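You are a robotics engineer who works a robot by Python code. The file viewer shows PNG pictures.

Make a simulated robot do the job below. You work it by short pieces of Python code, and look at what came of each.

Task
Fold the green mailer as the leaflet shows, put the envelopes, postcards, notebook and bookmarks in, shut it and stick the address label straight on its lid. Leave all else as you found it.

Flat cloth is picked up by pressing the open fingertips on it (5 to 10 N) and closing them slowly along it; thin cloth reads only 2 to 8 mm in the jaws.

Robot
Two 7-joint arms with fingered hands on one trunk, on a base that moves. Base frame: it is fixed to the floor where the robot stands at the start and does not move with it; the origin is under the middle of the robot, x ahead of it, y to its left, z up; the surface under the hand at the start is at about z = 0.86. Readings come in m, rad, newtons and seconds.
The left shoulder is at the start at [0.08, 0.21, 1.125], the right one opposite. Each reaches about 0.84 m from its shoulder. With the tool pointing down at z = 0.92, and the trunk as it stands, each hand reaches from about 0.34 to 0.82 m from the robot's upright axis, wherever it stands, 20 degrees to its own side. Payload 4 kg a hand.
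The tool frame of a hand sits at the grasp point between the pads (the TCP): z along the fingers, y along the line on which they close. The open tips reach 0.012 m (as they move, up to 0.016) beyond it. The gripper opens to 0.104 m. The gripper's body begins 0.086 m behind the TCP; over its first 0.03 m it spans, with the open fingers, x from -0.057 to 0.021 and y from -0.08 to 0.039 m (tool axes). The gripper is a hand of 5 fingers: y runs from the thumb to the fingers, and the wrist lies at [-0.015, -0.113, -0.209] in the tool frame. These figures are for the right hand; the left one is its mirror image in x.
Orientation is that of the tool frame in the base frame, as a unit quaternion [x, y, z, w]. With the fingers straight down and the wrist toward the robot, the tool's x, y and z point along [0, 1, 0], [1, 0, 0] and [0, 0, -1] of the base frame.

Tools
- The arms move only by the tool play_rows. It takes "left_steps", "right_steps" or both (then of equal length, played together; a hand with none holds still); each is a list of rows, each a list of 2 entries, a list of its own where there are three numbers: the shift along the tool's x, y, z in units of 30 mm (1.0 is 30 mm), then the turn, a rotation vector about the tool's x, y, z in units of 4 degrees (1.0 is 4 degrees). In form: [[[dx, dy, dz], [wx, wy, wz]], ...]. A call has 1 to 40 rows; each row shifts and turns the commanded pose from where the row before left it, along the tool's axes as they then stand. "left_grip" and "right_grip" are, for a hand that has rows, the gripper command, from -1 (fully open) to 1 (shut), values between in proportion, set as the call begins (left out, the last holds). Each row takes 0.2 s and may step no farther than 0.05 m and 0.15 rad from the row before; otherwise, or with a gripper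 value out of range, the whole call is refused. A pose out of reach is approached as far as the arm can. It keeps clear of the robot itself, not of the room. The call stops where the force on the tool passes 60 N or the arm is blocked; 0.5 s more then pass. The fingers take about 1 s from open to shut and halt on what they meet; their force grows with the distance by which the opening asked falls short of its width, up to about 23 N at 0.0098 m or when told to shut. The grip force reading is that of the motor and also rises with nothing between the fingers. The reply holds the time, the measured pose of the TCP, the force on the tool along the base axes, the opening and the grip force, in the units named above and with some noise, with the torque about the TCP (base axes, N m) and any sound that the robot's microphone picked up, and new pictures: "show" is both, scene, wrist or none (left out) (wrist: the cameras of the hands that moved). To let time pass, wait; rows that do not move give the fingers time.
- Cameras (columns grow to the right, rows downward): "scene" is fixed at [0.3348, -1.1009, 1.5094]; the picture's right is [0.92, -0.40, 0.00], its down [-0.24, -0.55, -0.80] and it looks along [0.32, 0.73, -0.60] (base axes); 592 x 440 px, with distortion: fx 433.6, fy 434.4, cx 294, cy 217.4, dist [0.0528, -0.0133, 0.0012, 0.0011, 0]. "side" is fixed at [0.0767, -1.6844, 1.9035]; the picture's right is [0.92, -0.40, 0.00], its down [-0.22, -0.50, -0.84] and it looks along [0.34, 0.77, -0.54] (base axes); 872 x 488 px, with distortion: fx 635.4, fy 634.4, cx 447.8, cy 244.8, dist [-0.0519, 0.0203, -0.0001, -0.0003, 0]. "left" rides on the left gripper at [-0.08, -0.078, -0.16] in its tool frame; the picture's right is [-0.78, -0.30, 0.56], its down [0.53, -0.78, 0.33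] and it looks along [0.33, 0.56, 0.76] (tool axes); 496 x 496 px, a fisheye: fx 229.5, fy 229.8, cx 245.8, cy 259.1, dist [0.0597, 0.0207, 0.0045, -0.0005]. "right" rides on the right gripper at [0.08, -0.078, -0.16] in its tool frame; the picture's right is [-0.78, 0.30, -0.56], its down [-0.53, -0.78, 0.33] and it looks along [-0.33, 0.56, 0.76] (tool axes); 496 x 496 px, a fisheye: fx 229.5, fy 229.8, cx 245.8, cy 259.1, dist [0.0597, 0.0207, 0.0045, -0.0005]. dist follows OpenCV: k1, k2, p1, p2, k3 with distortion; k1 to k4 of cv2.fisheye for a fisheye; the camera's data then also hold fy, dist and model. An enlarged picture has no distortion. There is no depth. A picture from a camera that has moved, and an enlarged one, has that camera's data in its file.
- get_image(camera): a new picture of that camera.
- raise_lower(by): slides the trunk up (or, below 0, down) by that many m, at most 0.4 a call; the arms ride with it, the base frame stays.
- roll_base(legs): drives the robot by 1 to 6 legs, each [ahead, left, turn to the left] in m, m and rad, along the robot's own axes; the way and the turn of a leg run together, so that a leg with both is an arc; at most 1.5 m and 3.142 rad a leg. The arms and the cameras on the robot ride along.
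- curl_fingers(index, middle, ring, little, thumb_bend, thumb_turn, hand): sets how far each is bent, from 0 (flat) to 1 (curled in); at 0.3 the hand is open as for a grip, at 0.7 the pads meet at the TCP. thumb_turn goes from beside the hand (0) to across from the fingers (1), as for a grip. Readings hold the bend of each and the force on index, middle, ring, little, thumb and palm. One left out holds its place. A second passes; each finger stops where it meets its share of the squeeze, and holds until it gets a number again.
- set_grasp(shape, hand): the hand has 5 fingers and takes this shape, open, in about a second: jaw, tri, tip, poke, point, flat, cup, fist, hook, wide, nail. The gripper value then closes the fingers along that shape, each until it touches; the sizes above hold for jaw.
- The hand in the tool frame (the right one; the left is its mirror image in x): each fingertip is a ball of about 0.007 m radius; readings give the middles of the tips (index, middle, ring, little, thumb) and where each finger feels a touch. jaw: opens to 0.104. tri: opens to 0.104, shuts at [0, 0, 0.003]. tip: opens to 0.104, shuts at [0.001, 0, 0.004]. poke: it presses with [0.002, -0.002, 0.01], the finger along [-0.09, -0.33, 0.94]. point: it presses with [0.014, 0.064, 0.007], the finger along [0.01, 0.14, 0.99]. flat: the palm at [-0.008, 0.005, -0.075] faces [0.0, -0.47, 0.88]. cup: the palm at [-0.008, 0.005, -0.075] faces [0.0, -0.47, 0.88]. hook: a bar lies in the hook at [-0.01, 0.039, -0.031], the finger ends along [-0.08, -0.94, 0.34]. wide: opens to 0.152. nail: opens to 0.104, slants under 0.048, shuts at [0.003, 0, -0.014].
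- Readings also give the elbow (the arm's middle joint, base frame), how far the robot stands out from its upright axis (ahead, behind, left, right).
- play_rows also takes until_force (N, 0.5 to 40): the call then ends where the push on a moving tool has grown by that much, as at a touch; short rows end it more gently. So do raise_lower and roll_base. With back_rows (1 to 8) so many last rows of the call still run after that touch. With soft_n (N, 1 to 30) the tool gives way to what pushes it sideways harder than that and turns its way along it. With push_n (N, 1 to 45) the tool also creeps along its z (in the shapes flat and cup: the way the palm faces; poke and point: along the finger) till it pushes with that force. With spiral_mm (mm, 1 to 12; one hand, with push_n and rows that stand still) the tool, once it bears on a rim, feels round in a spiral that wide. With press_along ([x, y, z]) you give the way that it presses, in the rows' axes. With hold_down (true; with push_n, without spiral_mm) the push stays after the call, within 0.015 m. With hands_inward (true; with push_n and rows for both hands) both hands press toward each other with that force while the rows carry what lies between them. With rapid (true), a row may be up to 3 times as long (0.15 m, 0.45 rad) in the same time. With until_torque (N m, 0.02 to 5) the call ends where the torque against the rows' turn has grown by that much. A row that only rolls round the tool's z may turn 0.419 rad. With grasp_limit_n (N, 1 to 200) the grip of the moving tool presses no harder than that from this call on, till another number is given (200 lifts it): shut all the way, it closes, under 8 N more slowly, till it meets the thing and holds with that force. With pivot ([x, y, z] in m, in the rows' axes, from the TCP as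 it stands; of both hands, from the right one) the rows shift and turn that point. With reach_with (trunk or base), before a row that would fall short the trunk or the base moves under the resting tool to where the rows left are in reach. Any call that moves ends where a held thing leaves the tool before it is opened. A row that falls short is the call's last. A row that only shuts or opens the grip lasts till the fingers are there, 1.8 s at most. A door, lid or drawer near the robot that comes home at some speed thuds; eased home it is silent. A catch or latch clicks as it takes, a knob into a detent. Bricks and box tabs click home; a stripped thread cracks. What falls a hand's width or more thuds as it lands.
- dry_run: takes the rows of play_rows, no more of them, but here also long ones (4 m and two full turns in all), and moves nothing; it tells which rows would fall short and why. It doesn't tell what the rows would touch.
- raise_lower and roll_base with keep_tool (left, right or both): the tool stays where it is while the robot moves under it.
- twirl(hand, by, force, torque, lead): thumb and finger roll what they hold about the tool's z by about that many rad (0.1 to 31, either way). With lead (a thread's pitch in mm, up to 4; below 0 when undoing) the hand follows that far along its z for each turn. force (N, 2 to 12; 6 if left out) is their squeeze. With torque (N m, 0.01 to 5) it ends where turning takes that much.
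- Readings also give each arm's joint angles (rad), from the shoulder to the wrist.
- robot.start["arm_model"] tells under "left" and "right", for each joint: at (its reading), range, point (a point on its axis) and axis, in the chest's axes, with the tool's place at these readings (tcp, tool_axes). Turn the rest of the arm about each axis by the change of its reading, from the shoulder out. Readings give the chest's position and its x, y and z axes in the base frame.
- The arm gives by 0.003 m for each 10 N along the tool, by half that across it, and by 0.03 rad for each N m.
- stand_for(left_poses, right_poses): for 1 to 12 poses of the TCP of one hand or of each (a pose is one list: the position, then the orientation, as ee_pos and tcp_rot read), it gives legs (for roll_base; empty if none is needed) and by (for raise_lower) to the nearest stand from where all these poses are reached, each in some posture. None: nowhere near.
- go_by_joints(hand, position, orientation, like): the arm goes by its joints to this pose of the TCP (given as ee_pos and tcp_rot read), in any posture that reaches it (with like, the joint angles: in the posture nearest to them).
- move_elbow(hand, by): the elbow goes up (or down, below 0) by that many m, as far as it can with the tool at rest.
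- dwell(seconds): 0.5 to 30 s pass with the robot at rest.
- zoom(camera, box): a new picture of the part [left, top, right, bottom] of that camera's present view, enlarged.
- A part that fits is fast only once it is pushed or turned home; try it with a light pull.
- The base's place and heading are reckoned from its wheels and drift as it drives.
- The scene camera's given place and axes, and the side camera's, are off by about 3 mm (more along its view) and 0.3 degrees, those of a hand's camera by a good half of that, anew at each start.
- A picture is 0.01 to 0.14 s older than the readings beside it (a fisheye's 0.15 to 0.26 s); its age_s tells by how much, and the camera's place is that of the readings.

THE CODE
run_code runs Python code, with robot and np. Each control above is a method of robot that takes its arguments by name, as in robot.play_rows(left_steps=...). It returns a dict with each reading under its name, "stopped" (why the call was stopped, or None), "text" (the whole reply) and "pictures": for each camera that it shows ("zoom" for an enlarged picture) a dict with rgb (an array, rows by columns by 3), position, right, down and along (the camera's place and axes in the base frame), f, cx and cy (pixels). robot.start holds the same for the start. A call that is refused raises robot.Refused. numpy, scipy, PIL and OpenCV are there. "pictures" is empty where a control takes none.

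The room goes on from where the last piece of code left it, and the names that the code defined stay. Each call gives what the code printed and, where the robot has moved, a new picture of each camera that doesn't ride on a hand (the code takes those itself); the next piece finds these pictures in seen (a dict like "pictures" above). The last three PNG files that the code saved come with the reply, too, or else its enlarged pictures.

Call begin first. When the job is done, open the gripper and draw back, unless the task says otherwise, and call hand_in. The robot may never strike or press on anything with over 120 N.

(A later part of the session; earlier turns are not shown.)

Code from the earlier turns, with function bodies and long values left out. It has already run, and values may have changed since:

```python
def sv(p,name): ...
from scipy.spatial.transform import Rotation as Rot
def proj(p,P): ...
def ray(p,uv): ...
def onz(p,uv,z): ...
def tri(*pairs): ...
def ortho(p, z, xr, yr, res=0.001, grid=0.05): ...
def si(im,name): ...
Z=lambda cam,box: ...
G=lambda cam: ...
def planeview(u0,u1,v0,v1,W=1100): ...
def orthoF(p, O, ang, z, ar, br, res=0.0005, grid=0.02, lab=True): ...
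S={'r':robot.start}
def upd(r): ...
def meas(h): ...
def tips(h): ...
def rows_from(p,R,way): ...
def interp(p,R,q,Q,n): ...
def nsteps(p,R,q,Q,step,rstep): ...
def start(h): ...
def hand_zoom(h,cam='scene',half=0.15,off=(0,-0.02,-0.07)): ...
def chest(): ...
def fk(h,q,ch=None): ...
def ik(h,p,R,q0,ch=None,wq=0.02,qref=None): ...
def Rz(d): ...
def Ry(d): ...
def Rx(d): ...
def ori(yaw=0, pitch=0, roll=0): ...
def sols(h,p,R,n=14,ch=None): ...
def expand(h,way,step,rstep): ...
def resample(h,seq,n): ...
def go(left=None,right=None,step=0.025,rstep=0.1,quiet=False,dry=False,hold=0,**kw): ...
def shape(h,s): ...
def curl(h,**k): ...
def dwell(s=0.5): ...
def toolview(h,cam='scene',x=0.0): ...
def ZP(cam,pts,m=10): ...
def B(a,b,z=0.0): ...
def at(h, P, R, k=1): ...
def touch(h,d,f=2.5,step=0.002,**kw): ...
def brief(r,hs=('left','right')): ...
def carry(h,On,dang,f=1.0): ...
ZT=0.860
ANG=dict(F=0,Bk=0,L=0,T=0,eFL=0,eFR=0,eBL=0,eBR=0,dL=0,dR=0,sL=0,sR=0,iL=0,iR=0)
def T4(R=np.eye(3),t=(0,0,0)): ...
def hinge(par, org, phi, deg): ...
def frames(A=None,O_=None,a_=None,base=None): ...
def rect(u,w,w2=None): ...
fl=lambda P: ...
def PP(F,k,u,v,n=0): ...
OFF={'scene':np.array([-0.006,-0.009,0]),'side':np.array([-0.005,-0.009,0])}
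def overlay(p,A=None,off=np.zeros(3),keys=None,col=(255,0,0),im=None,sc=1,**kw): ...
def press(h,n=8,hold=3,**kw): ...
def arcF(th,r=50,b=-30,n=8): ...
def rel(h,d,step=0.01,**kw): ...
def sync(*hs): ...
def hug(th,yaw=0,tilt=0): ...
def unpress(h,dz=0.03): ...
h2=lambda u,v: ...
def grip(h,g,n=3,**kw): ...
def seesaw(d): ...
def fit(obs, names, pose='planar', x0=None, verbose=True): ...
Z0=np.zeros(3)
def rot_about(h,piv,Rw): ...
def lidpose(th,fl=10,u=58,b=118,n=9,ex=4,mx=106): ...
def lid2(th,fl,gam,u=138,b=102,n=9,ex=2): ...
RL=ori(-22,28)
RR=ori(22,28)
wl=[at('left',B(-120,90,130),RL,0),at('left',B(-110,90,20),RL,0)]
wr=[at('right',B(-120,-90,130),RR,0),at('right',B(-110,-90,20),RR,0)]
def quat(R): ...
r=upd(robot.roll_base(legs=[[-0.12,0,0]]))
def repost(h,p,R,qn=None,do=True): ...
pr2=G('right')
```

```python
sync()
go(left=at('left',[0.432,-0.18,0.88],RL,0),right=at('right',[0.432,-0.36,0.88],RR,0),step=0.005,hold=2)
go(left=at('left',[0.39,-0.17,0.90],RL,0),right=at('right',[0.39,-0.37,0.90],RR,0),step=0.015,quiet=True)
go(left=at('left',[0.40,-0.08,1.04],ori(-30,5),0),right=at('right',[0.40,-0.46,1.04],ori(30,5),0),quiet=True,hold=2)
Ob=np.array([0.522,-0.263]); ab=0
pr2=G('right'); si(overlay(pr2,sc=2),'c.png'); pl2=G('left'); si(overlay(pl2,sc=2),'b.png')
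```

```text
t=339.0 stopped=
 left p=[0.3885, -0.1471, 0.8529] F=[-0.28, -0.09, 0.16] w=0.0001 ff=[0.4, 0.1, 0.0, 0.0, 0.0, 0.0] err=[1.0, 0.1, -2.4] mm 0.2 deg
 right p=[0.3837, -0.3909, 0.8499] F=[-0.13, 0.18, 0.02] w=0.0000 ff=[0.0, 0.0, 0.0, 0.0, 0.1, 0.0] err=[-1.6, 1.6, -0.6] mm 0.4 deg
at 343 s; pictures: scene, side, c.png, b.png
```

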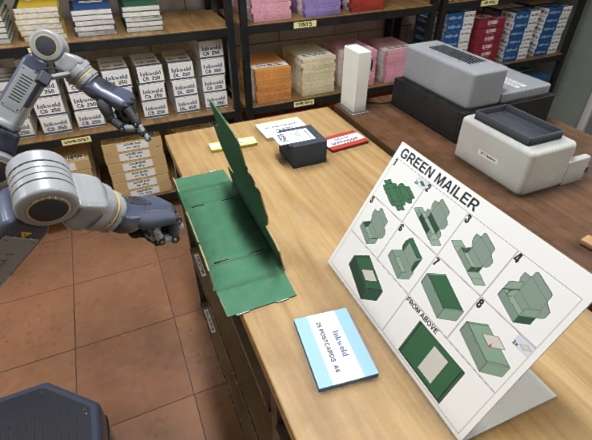

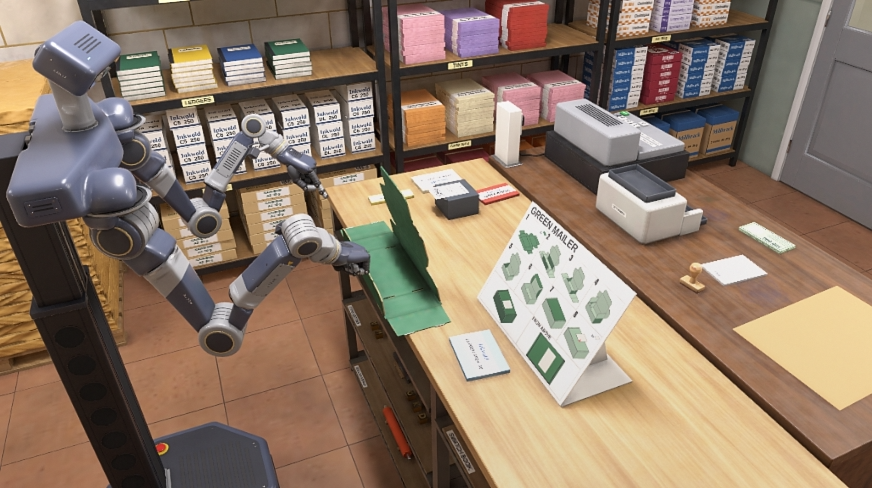

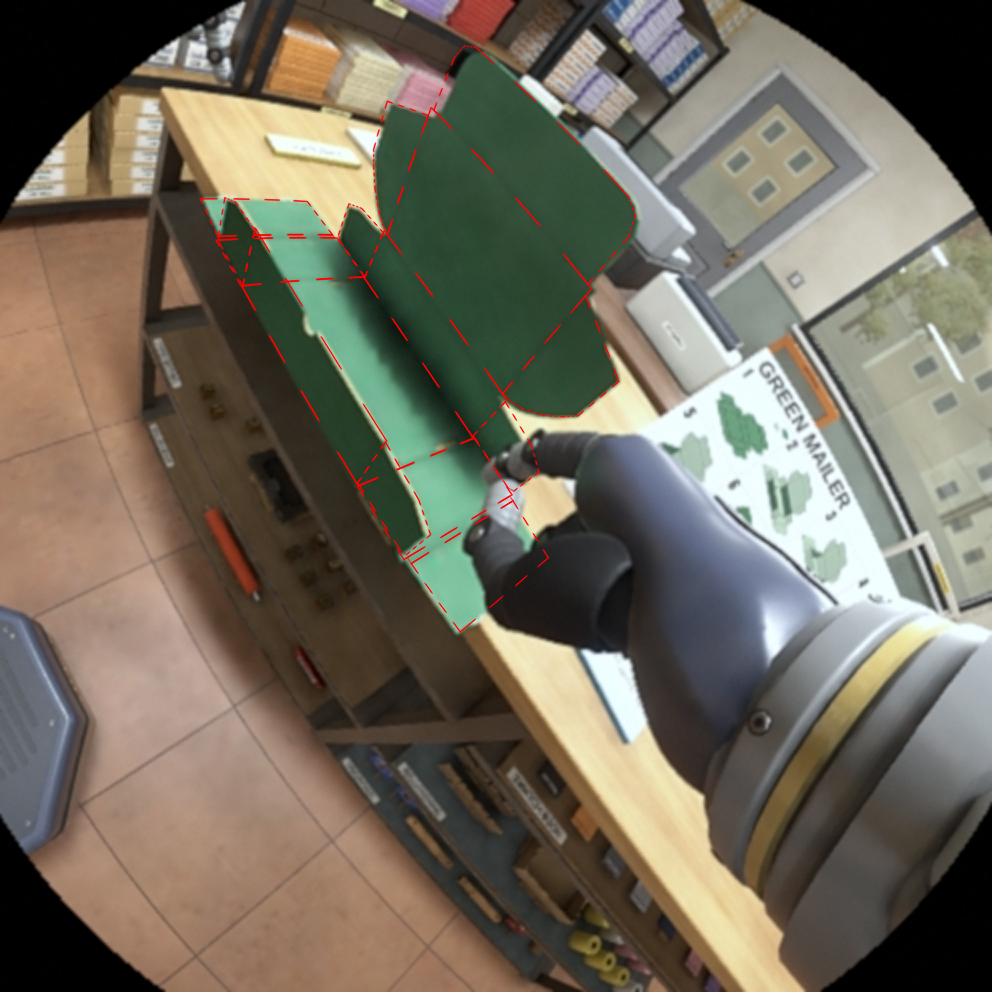

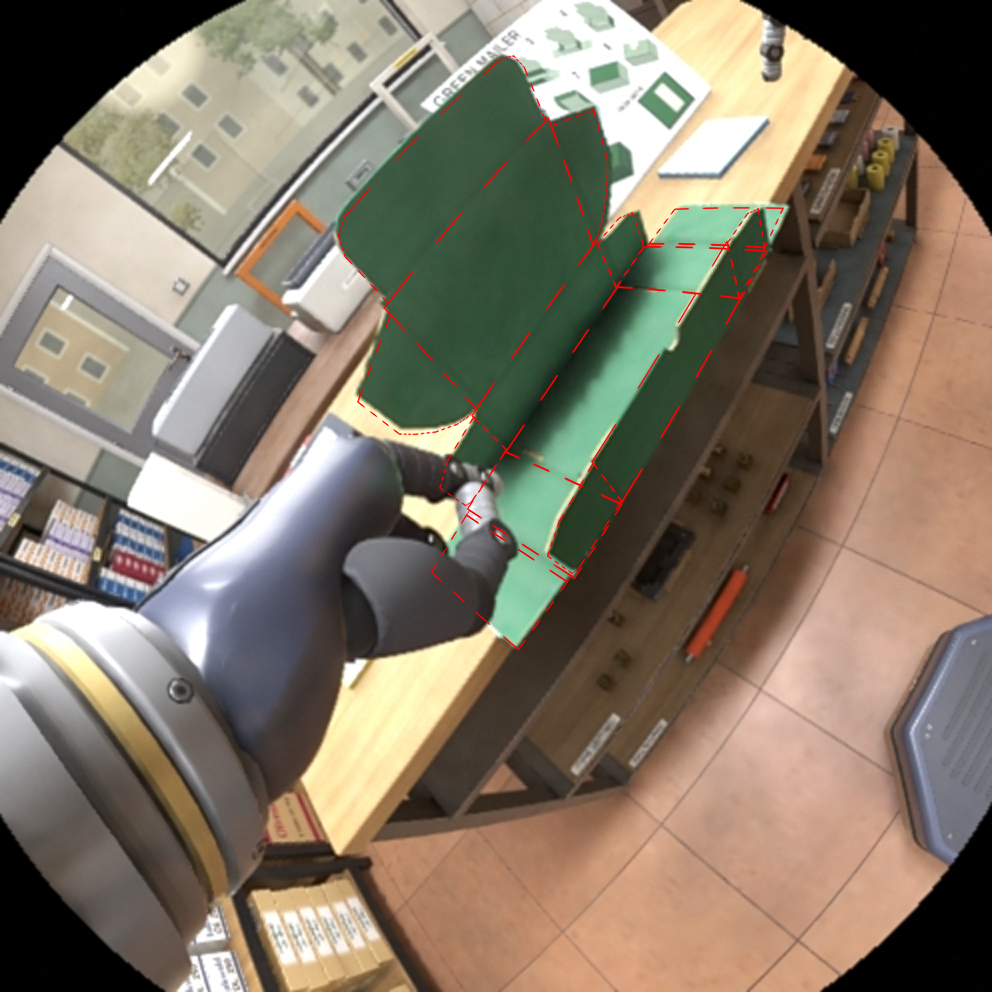

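```python
Ob=np.array([0.522,-0.265])
go(left=at('left',[0.33,-0.05,1.06],ori(-30,5),0),right=at('right',[0.33,-0.48,1.06],ori(30,5),0),quiet=True)
r=upd(robot.roll_base(legs=[[0.13,0,0]])); sync(); print(r['robot x, y, heading'])
shape('right','jaw')
def pin(h,a,b,yaw,n=18,zup=120):
    R=ori(ab+yaw,2.3); sync(h)
    go(**{h:[(B(a-15,b,zup),R),(B(a,b,70),R),(B(a,b,22),R)]},quiet=True,step=0.02)
    p,R=start(h); r=go(**{h:(p+[0,0,-0.02],R)},step=0.002,until_force=3,quiet=True)
    return press(h,n,hold=5,hold_down=True,press_along=(R.T@[0,0,-1]).tolist())
go(right=(B(-50,-150,150),ori(60,2)),quiet=True)
pin('right',-14,-40,76)
pr2=G('right'); si(overlay(pr2,sc=2),'c.png'); pl2=G('left'); si(overlay(pl2,sc=2),'b.png')
```

```text
[-0.0255, -0.261, -0.001]
t=354.4 stopped=stopped in row 7 (right hand): the force on the tool changed by as much as 
 right p=[0.5084, -0.3043, 0.8738] F=[0.1, -1.4, 1.0] w=0.0956 ff=[0.1, 0.1, 0.0, 0.0, 1.5, 0.1] touch=[None, None, None, None, [-0.0006, -0.0593, 0.0076]]
 stopped in row 7 (right hand): the force on the tool changed by as much as was asked; the commanded pose now lies on the row's line, as far along as the tool got
t=356.0 stopped=
 right p=[0.5096, -0.3033, 0.8728] F=[-1.11, 0.6, 14.34] w=0.1015 ff=[0.1, 7.2, 0.1, 0.0, 11.3, 0.1] touch=[None, [-0.007, 0.0618, 0.0113], None, None, [0.001, -0.0612, 0.0067]]
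 right_still pressing with: 18
at 356 s; pictures: scene, side, c.png, b.png
```

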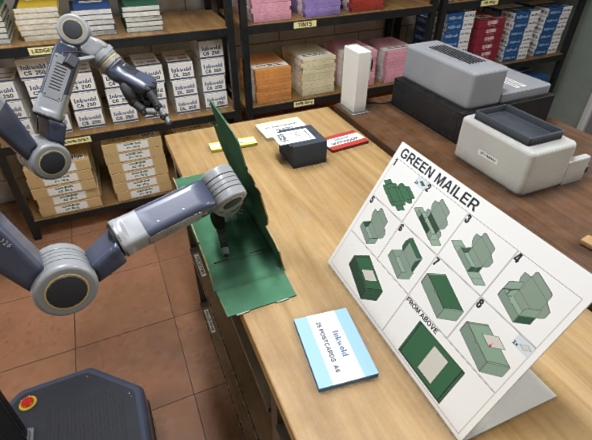

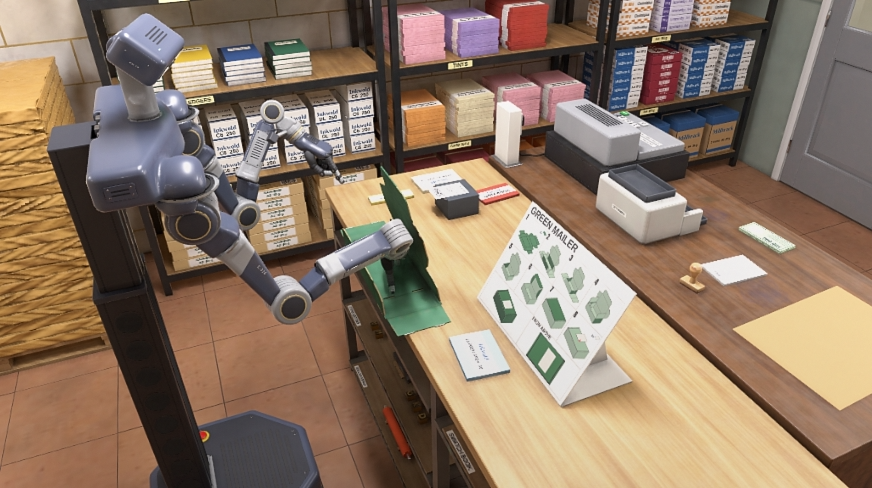

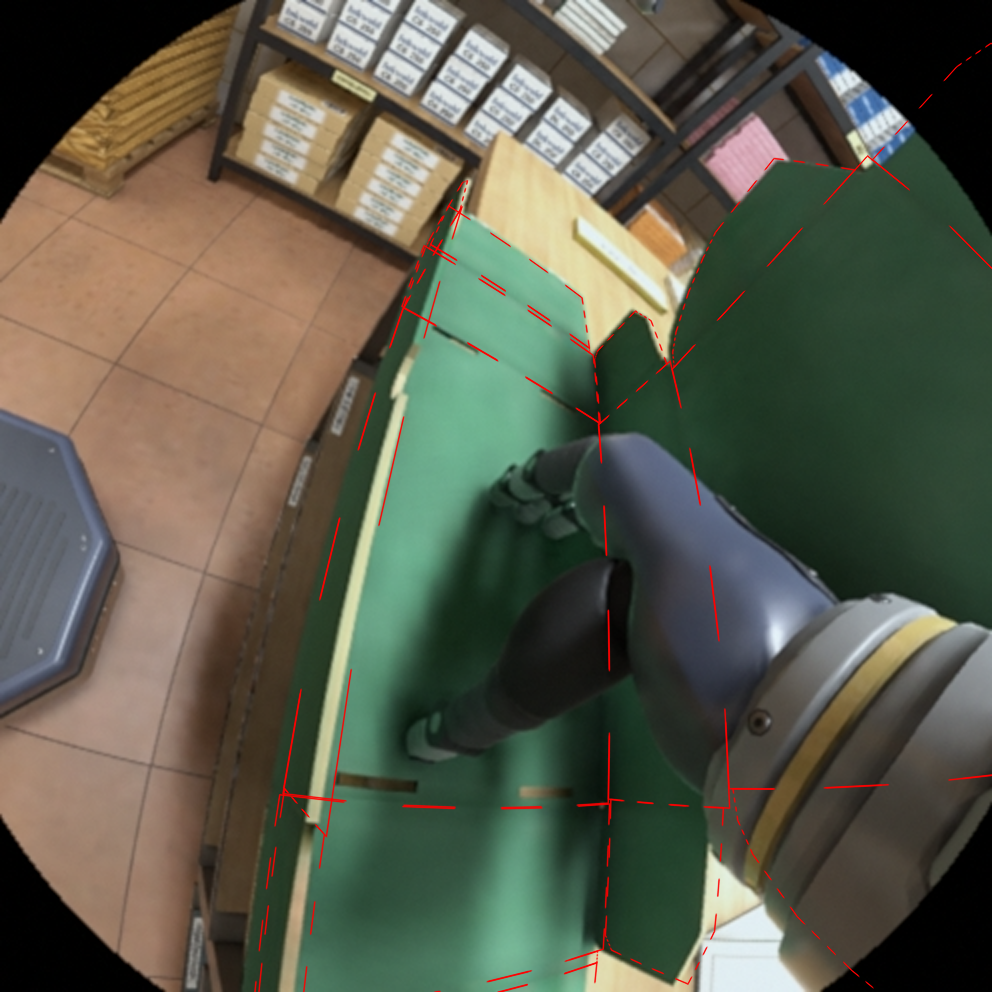

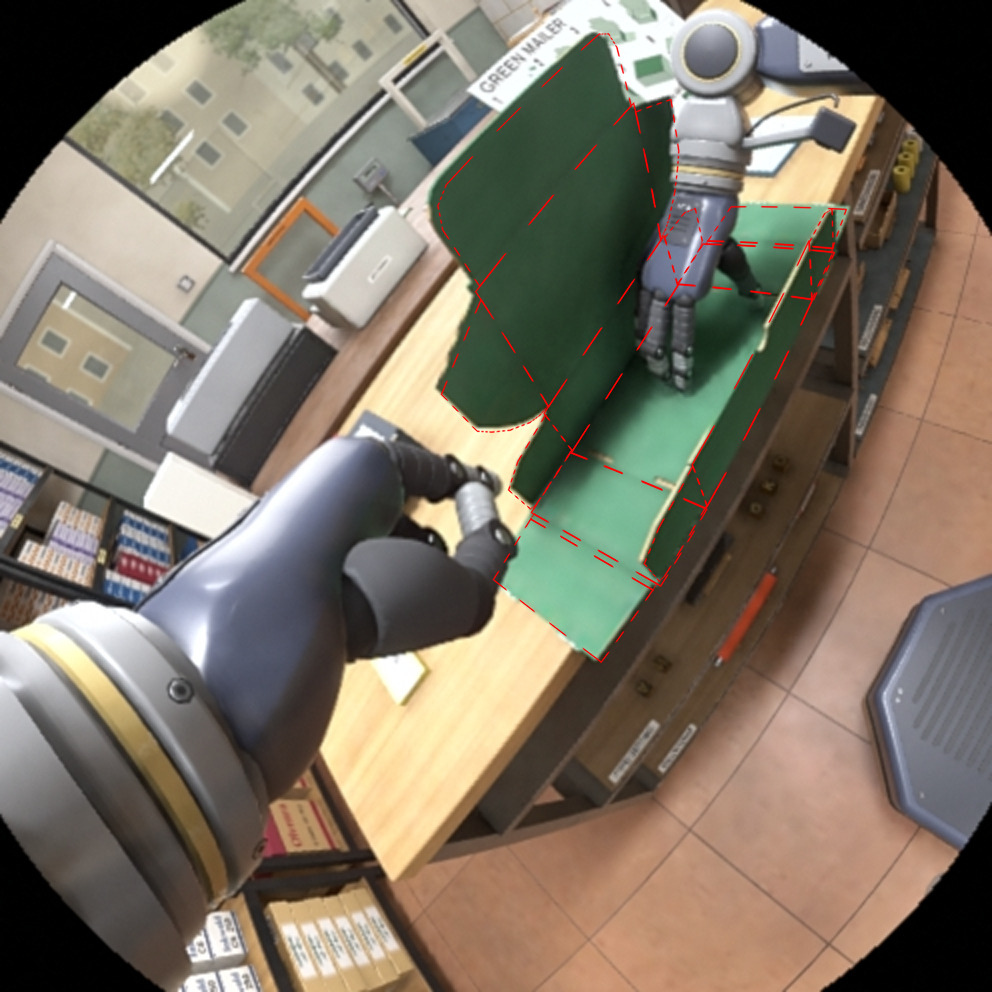

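```python
sync('left'); RL=ori(-25,30); tL=np.array(S['r']['left_fingertips'][0])
def lidpush(th,fl,u=45,b=85,n=9):
    F=frames(dict(Bk=th,L=fl)); return at('left',PP(F,'L',u,b,n),RL,tL)
go(left=lidpush(98,6,n=35),quiet=True)
go(left=[lidpush(98,6),lidpush(88,2),lidpush(78,-2),lidpush(70,-4)],step=0.007,hold=4)
pr2=G('right'); si(overlay(pr2,dict(Bk=70,L=-4),sc=2),'c.png')
go(left=[lidpush(80,-2),lidpush(90,2),lidpush(98,6,n=35)],step=0.01,hold=3)
pr2=G('right'); si(overlay(pr2,dict(Bk=90,L=3),sc=2),'b.png')
si(overlay(Z('scene',[150,80,330,320]),dict(Bk=90,L=3),off=OFF['scene'],sc=1.5),'a.png')
```

```text
t=363.0 stopped=
 left p=[0.595, -0.1482, 0.95] F=[-0.42, 0.07, 0.07] w=0.0960 ff=[0.6, 0.0, 0.0, 0.0, 0.1, 0.1] err=[1.6, -2.1, 1.9] mm 0.0 deg touch=[[-0.0098, 0.0678, 0.0057], None, None, None, None]
 right_still pressing with: 18
t=366.8 stopped=
 left p=[0.5037, -0.1476, 0.9452] F=[-0.4, 0.36, -0.15] w=0.0002 ff=[0.0, 0.0, 0.0, 0.0, 0.0, 0.1] err=[0.3, -1.5, 3.0] mm 0.1 deg
 right_still pressing with: 18
at 368 s; pictures: scene, side, c.png, b.png, a.png
```

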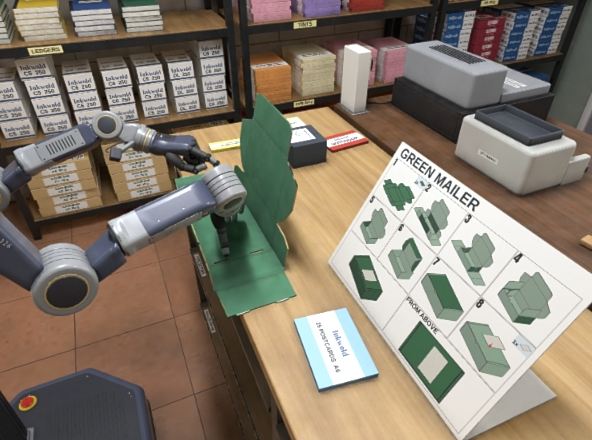

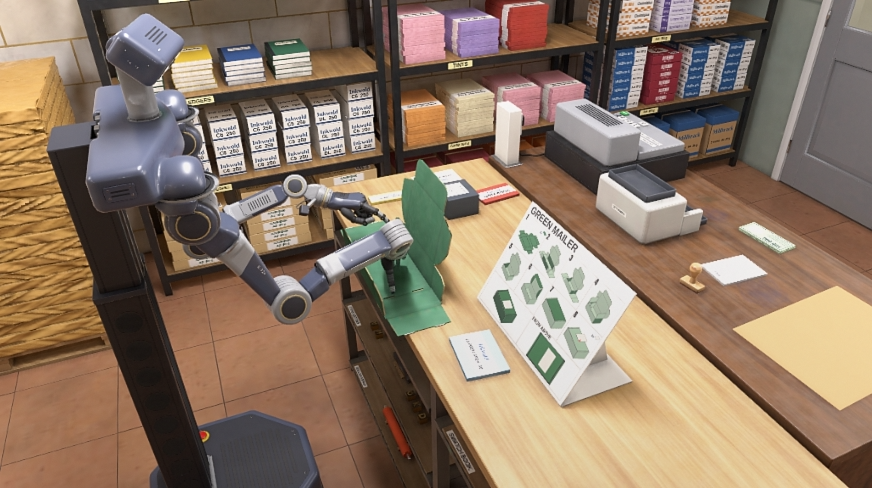

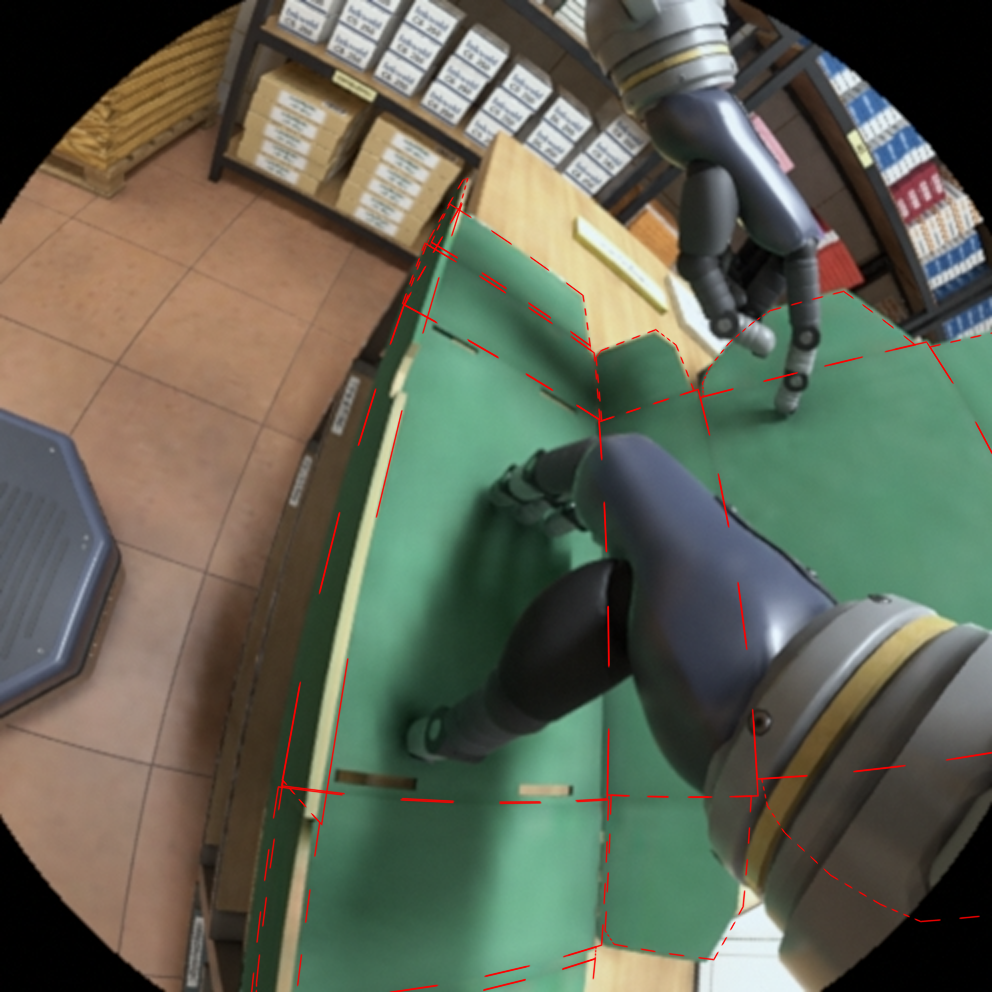

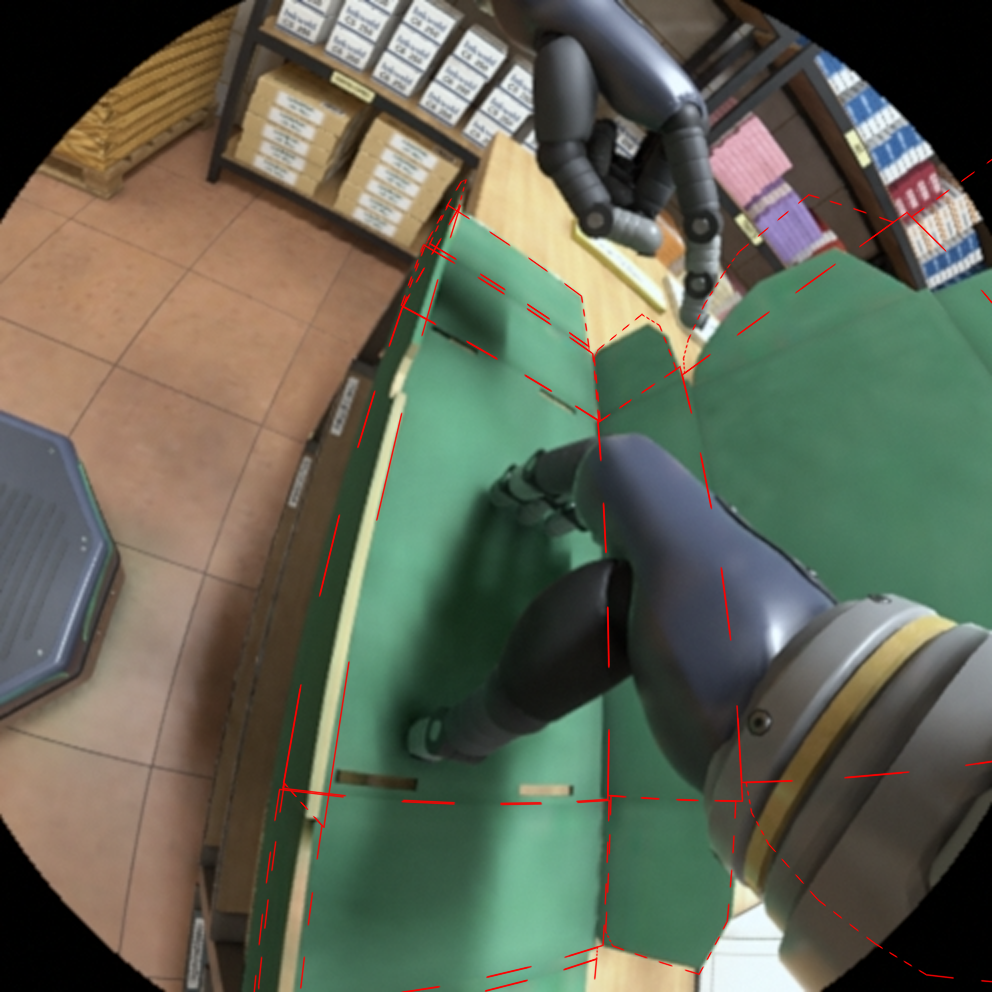

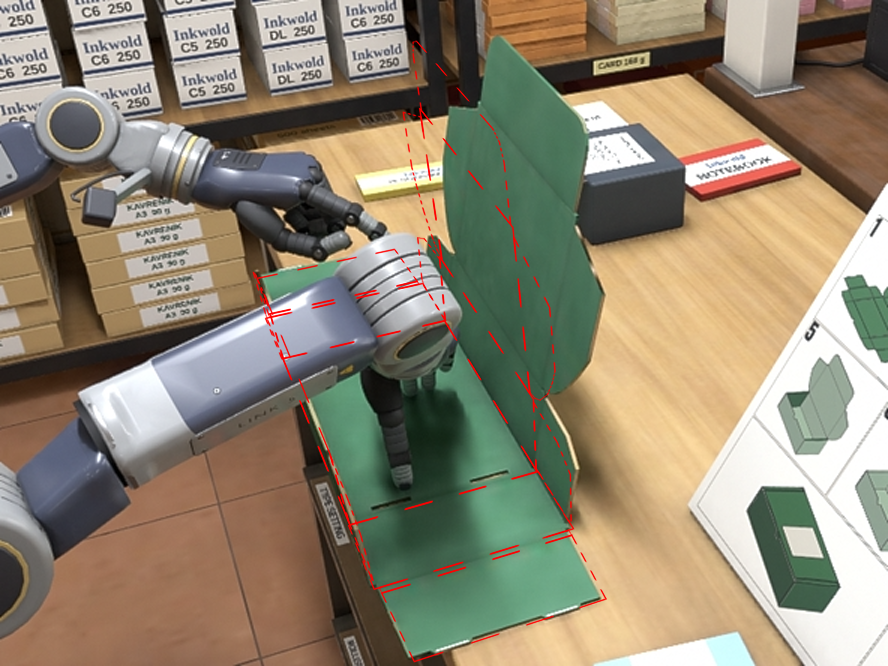

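```python
ANG.update(Bk=77,L=0,F=84)
go(left=at('left',B(-60,110,150),RL,tL),quiet=True)
unpress('right',0.02)
R=ori(88,2.3); go(right=(B(8,-30,28),R),quiet=True); touch('right',[0,0,-0.025],3); press('right',20,hold=5,hold_down=True,press_along=(R.T@[0,0,-1]).tolist())
RL=ori(-20,15)
w=[at('left',B(-125,70,130),RL,tL),at('left',arcF(84,r=54,b=60,n=30),RL,tL)]+[at('left',arcF(t,r=54,b=60,n=9),RL,tL) for t in (84,95,105,115,127)]
go(left=w,dry=True)
pr2=G('right'); si(overlay(pr2,sc=2),'b.png')
```

```text
t=376.1 stopped=stopped in row 11 (right hand): the force on the tool changed by as much as
 right p=[0.5297, -0.2967, 0.8728] F=[0.6, -0.2, 1.3] w=0.0962 ff=[0.0, 0.0, 0.0, 0.0, 1.3, 0.1] touch=[None, None, None, None, [0.0007, -0.0602, 0.0083]]
 stopped in row 11 (right hand): the force on the tool changed by as much as was asked; the commanded pose now lies on the row's line, as far along as the tool got
t=377.6 stopped=
 right p=[0.5314, -0.2956, 0.8717] F=[-1.17, -1.9, 16.47] w=0.0934 ff=[0.0, 9.0, 0.0, 0.0, 11.9, 0.0] touch=[None, [-0.0084, 0.0619, 0.0104], None, None, [0.0036, -0.0672, 0.0073]]
 right_still pressing with: 20
every row is in reach
left fingertips at the last pose, as now bent (base frame): [[0.473, -0.209, 0.916], [0.403, -0.158, 0.953], [0.405, -0.143, 0.958], [0.408, -0.131, 0.961], [0.436, -0.2, 0.933]]
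at 378 s; pictures: scene, side, b.png
```

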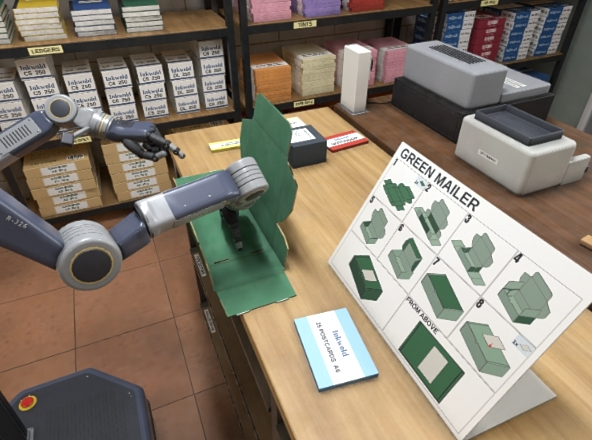

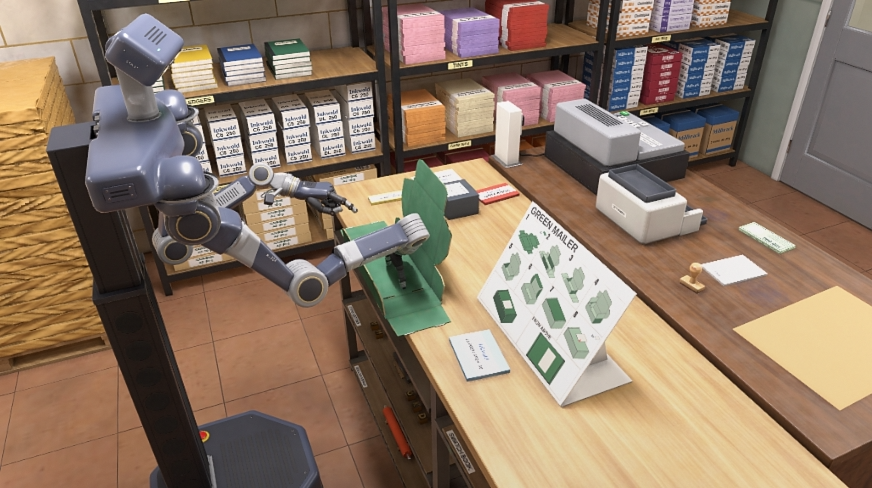

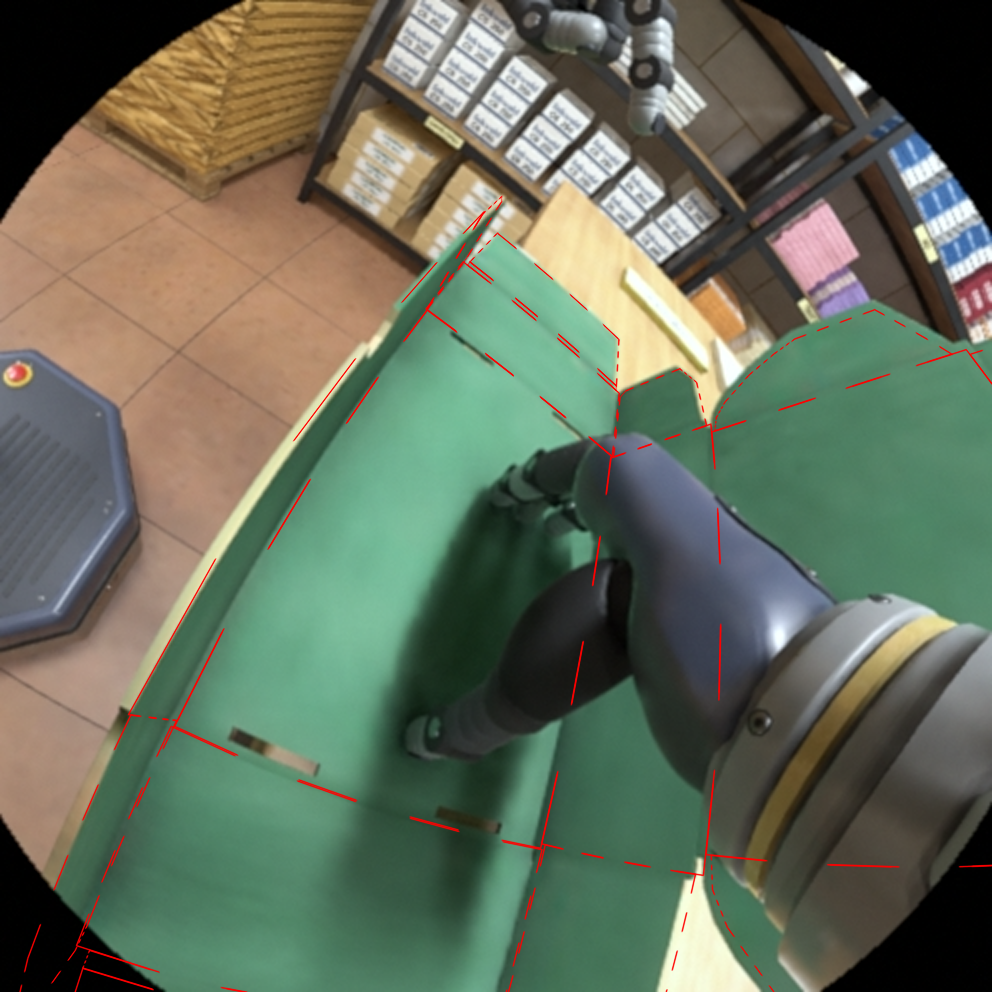

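```python
go(left=w[:2],quiet=True)
go(left=w[2:],step=0.007,hold=3)
def toB(P):
    d=np.array(P)-np.r_[Ob,ZT]; return np.round((d@Rz(ab))*1000,1)
t=toB(tips('left')[0]); print(t, np.degrees(np.arctan2(t[2]-1,-(t[0]+78)))+np.degrees(np.arcsin(9/np.hypot(t[2]-1,t[0]+78))))
pr2=G('right'); si(overlay(pr2,dict(F=127),sc=2),'b.png')
```

```text
t=385.8 stopped=
 left p=[0.4191, -0.173, 0.9003] F=[-3.14, 0.41, 0.4] w=0.0002 ff=[4.2, 0.0, 0.0, 0.0, 0.0, 0.1] err=[-1.1, 0.2, 2.6] mm 0.1 deg touch=[[-0.0103, 0.0685, 0.0051], None, None, None, None]
 right_still pressing with: 20
[-50.3  57.6  55.6] 125.35296415987324
at 386 s; pictures: scene, side, b.png
```

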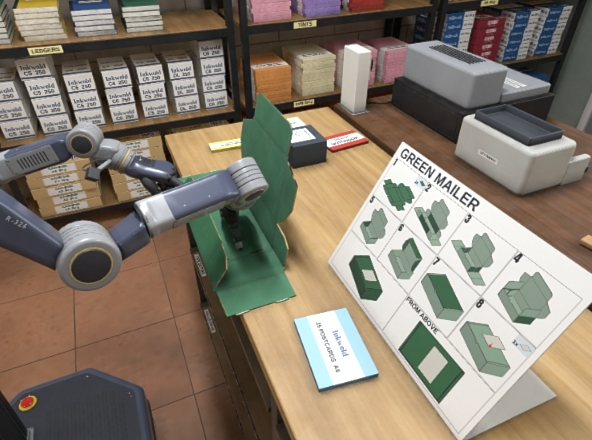

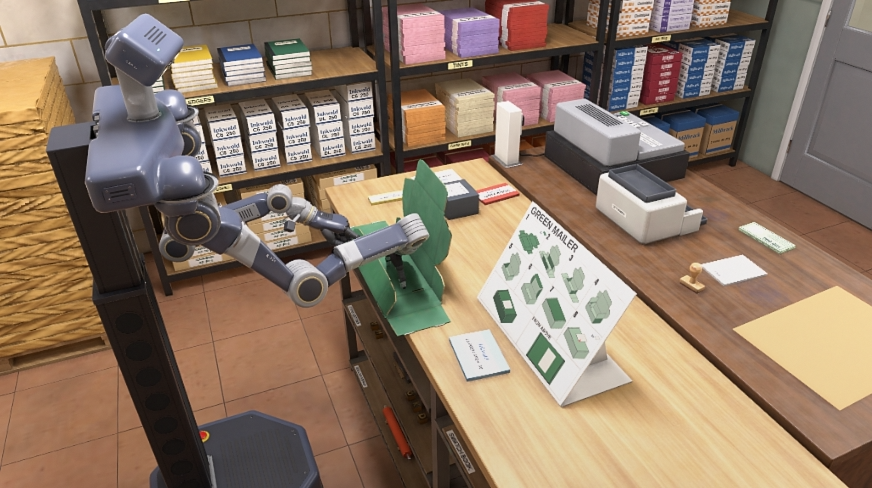

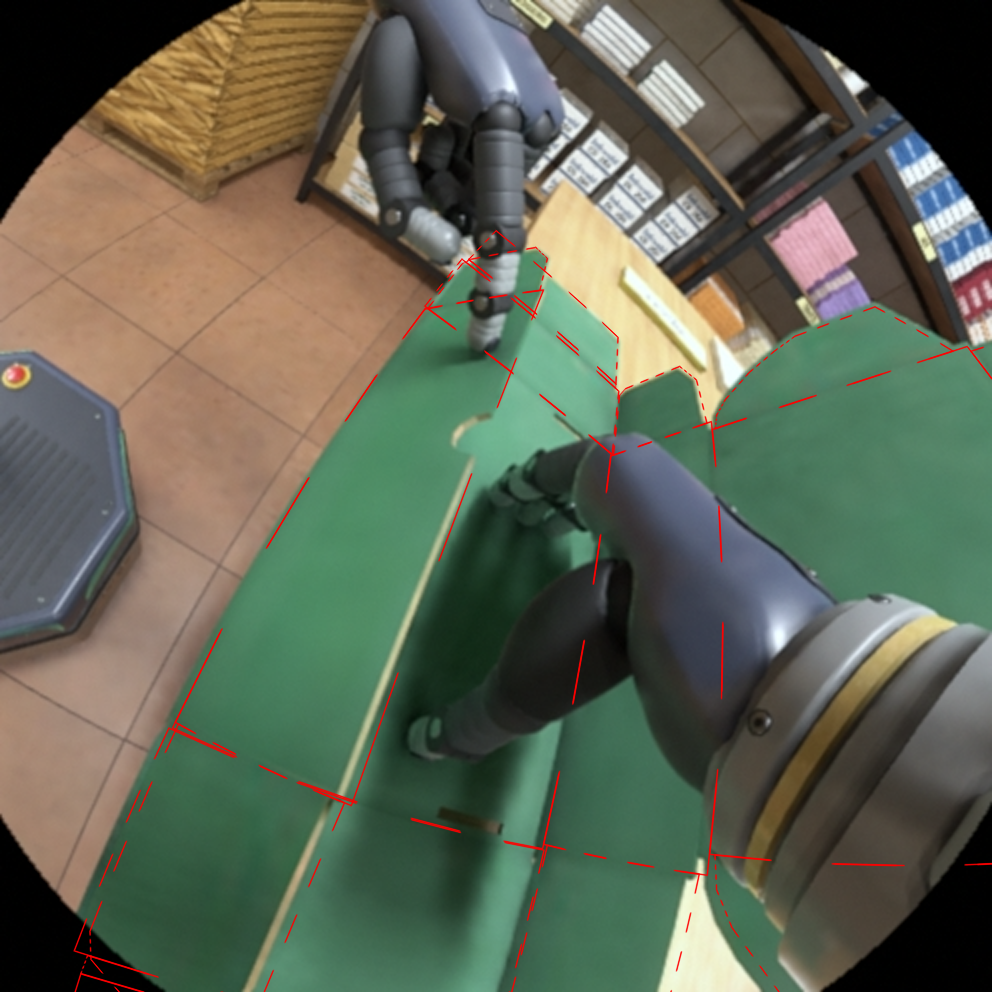

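```python
go(left=at('left',arcF(132,r=54,b=60,n=9),RL,tL),step=0.004,hold=4,quiet=True)
t=toB(tips('left')[0]); print(t, np.degrees(np.arctan2(t[2]-1,-(t[0]+78)))+np.degrees(np.arcsin(9/np.hypot(t[2]-1,t[0]+78))))
go(left=[at('left',arcF(t,r=54,b=60,n=n),RL,tL) for t,n in ((115,9),(100,9),(88,12),(88,30))],step=0.008,quiet=True)
go(left=at('left',B(-110,130,150),ori(-30,15),tL),quiet=True,hold=2)
pr2=G('right'); si(overlay(pr2,dict(F=90),sc=2),'b.png')
```

```text
[-45.   55.8  52.4] 131.1744440833394
at 394 s; pictures: scene, side, b.png
```

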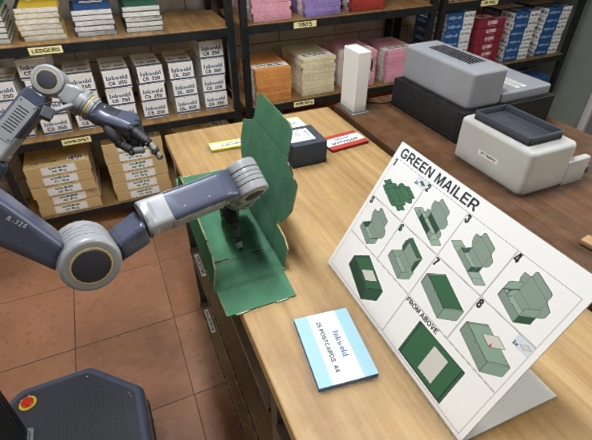

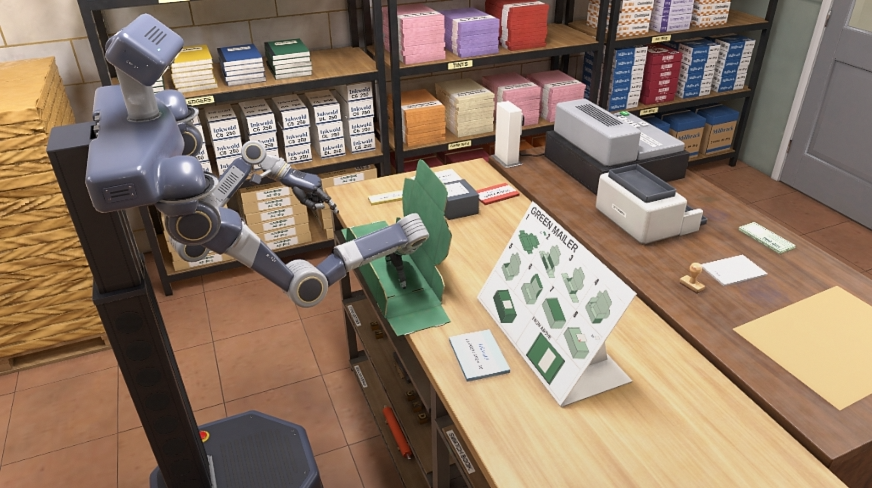

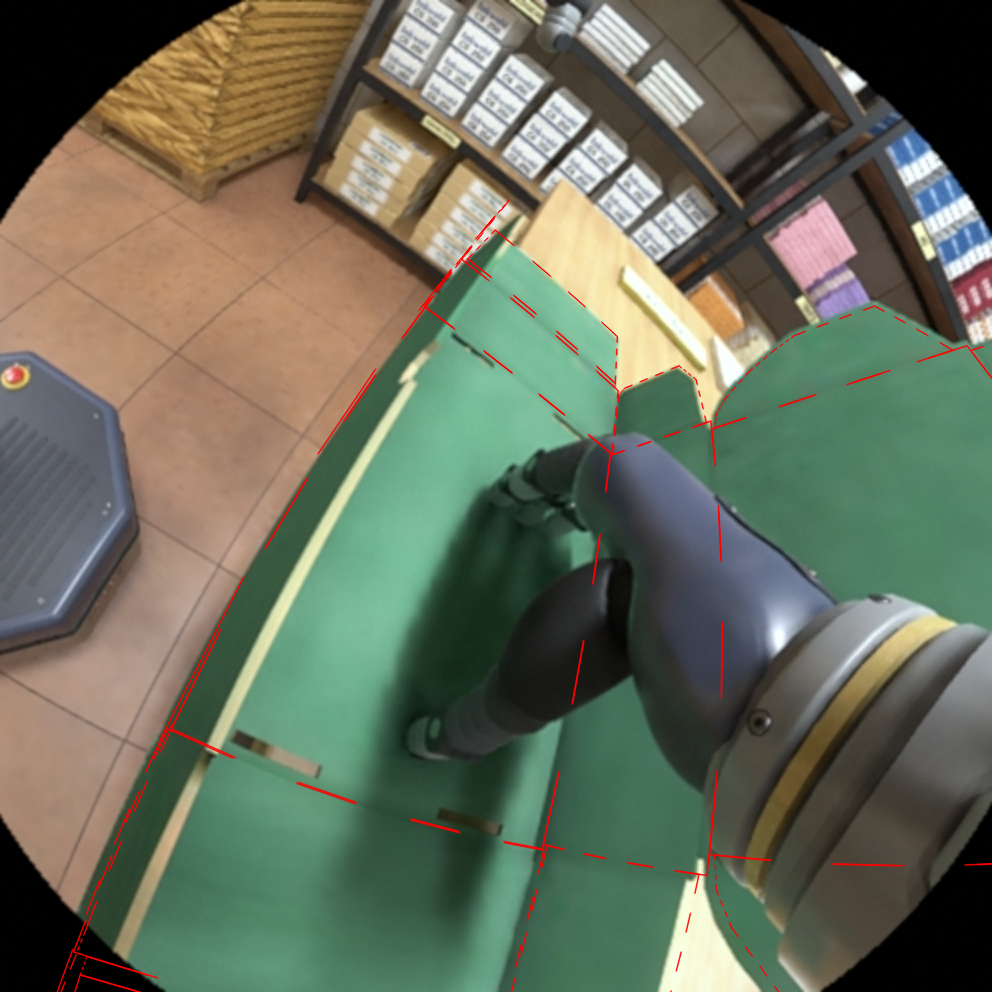

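```python
ANG['F']=100
fit([(pr2,2,Z0,[('base',-57,-115,235,737),('base',-25,-115,320,772),('base',25,-115,438,813),('base',57,-115,500,827),('base',-57,115,452,335),('base',-25,115,493,364),('F',72,119,213,753),('F',72,10,408,384)])],['F'],'planar')
RL=ori(-60,-12)
go(left=[at('left',B(-30,95,130),RL,tL),at('left',arcF(100,r=60,b=90,n=-22),RL,tL)],quiet=True,step=0.02)
go(left=[at('left',arcF(t,r=60,b=90,n=-9),RL,tL) for t in (100,90,82)],step=0.005,hold=2)
print(toB(tips('left')[0])); pr2=G('right'); si(overlay(pr2,dict(F=82),sc=2),'a.png')
go(left=[at('left',arcF(100,r=60,b=90,n=-22),RL,tL),at('left',B(-30,110,130),RL,tL)],quiet=True,step=0.012,hold=3)
pr2=G('right'); si(overlay(pr2,dict(F=90),sc=2),'b.png')
```

```text
pose [ 520.8 -265.5   -0.8] {'F': 99.1} res [-3.3 -2.4 -0.6 -0.3  2.1 -0.5  4.3  2.7 -0.8 -3.2  0.3  0.3 -2.3  4.2
  7.2 -6.7]
t=401.5 stopped=
 left p=[0.428, -0.1215, 0.9398] F=[0.54, 0.04, -0.04] w=0.0000 ff=[0.9, 0.0, 0.0, 0.0, 0.0, 0.0] err=[0.2, -1.8, 2.8] mm 0.2 deg touch=[[-0.0198, 0.0589, 0.0013], None, None, None, None]
 right_still pressing with: 20
[-75.9  84.9  66.4]
at 405 s; pictures: scene, side, a.png, b.png
```

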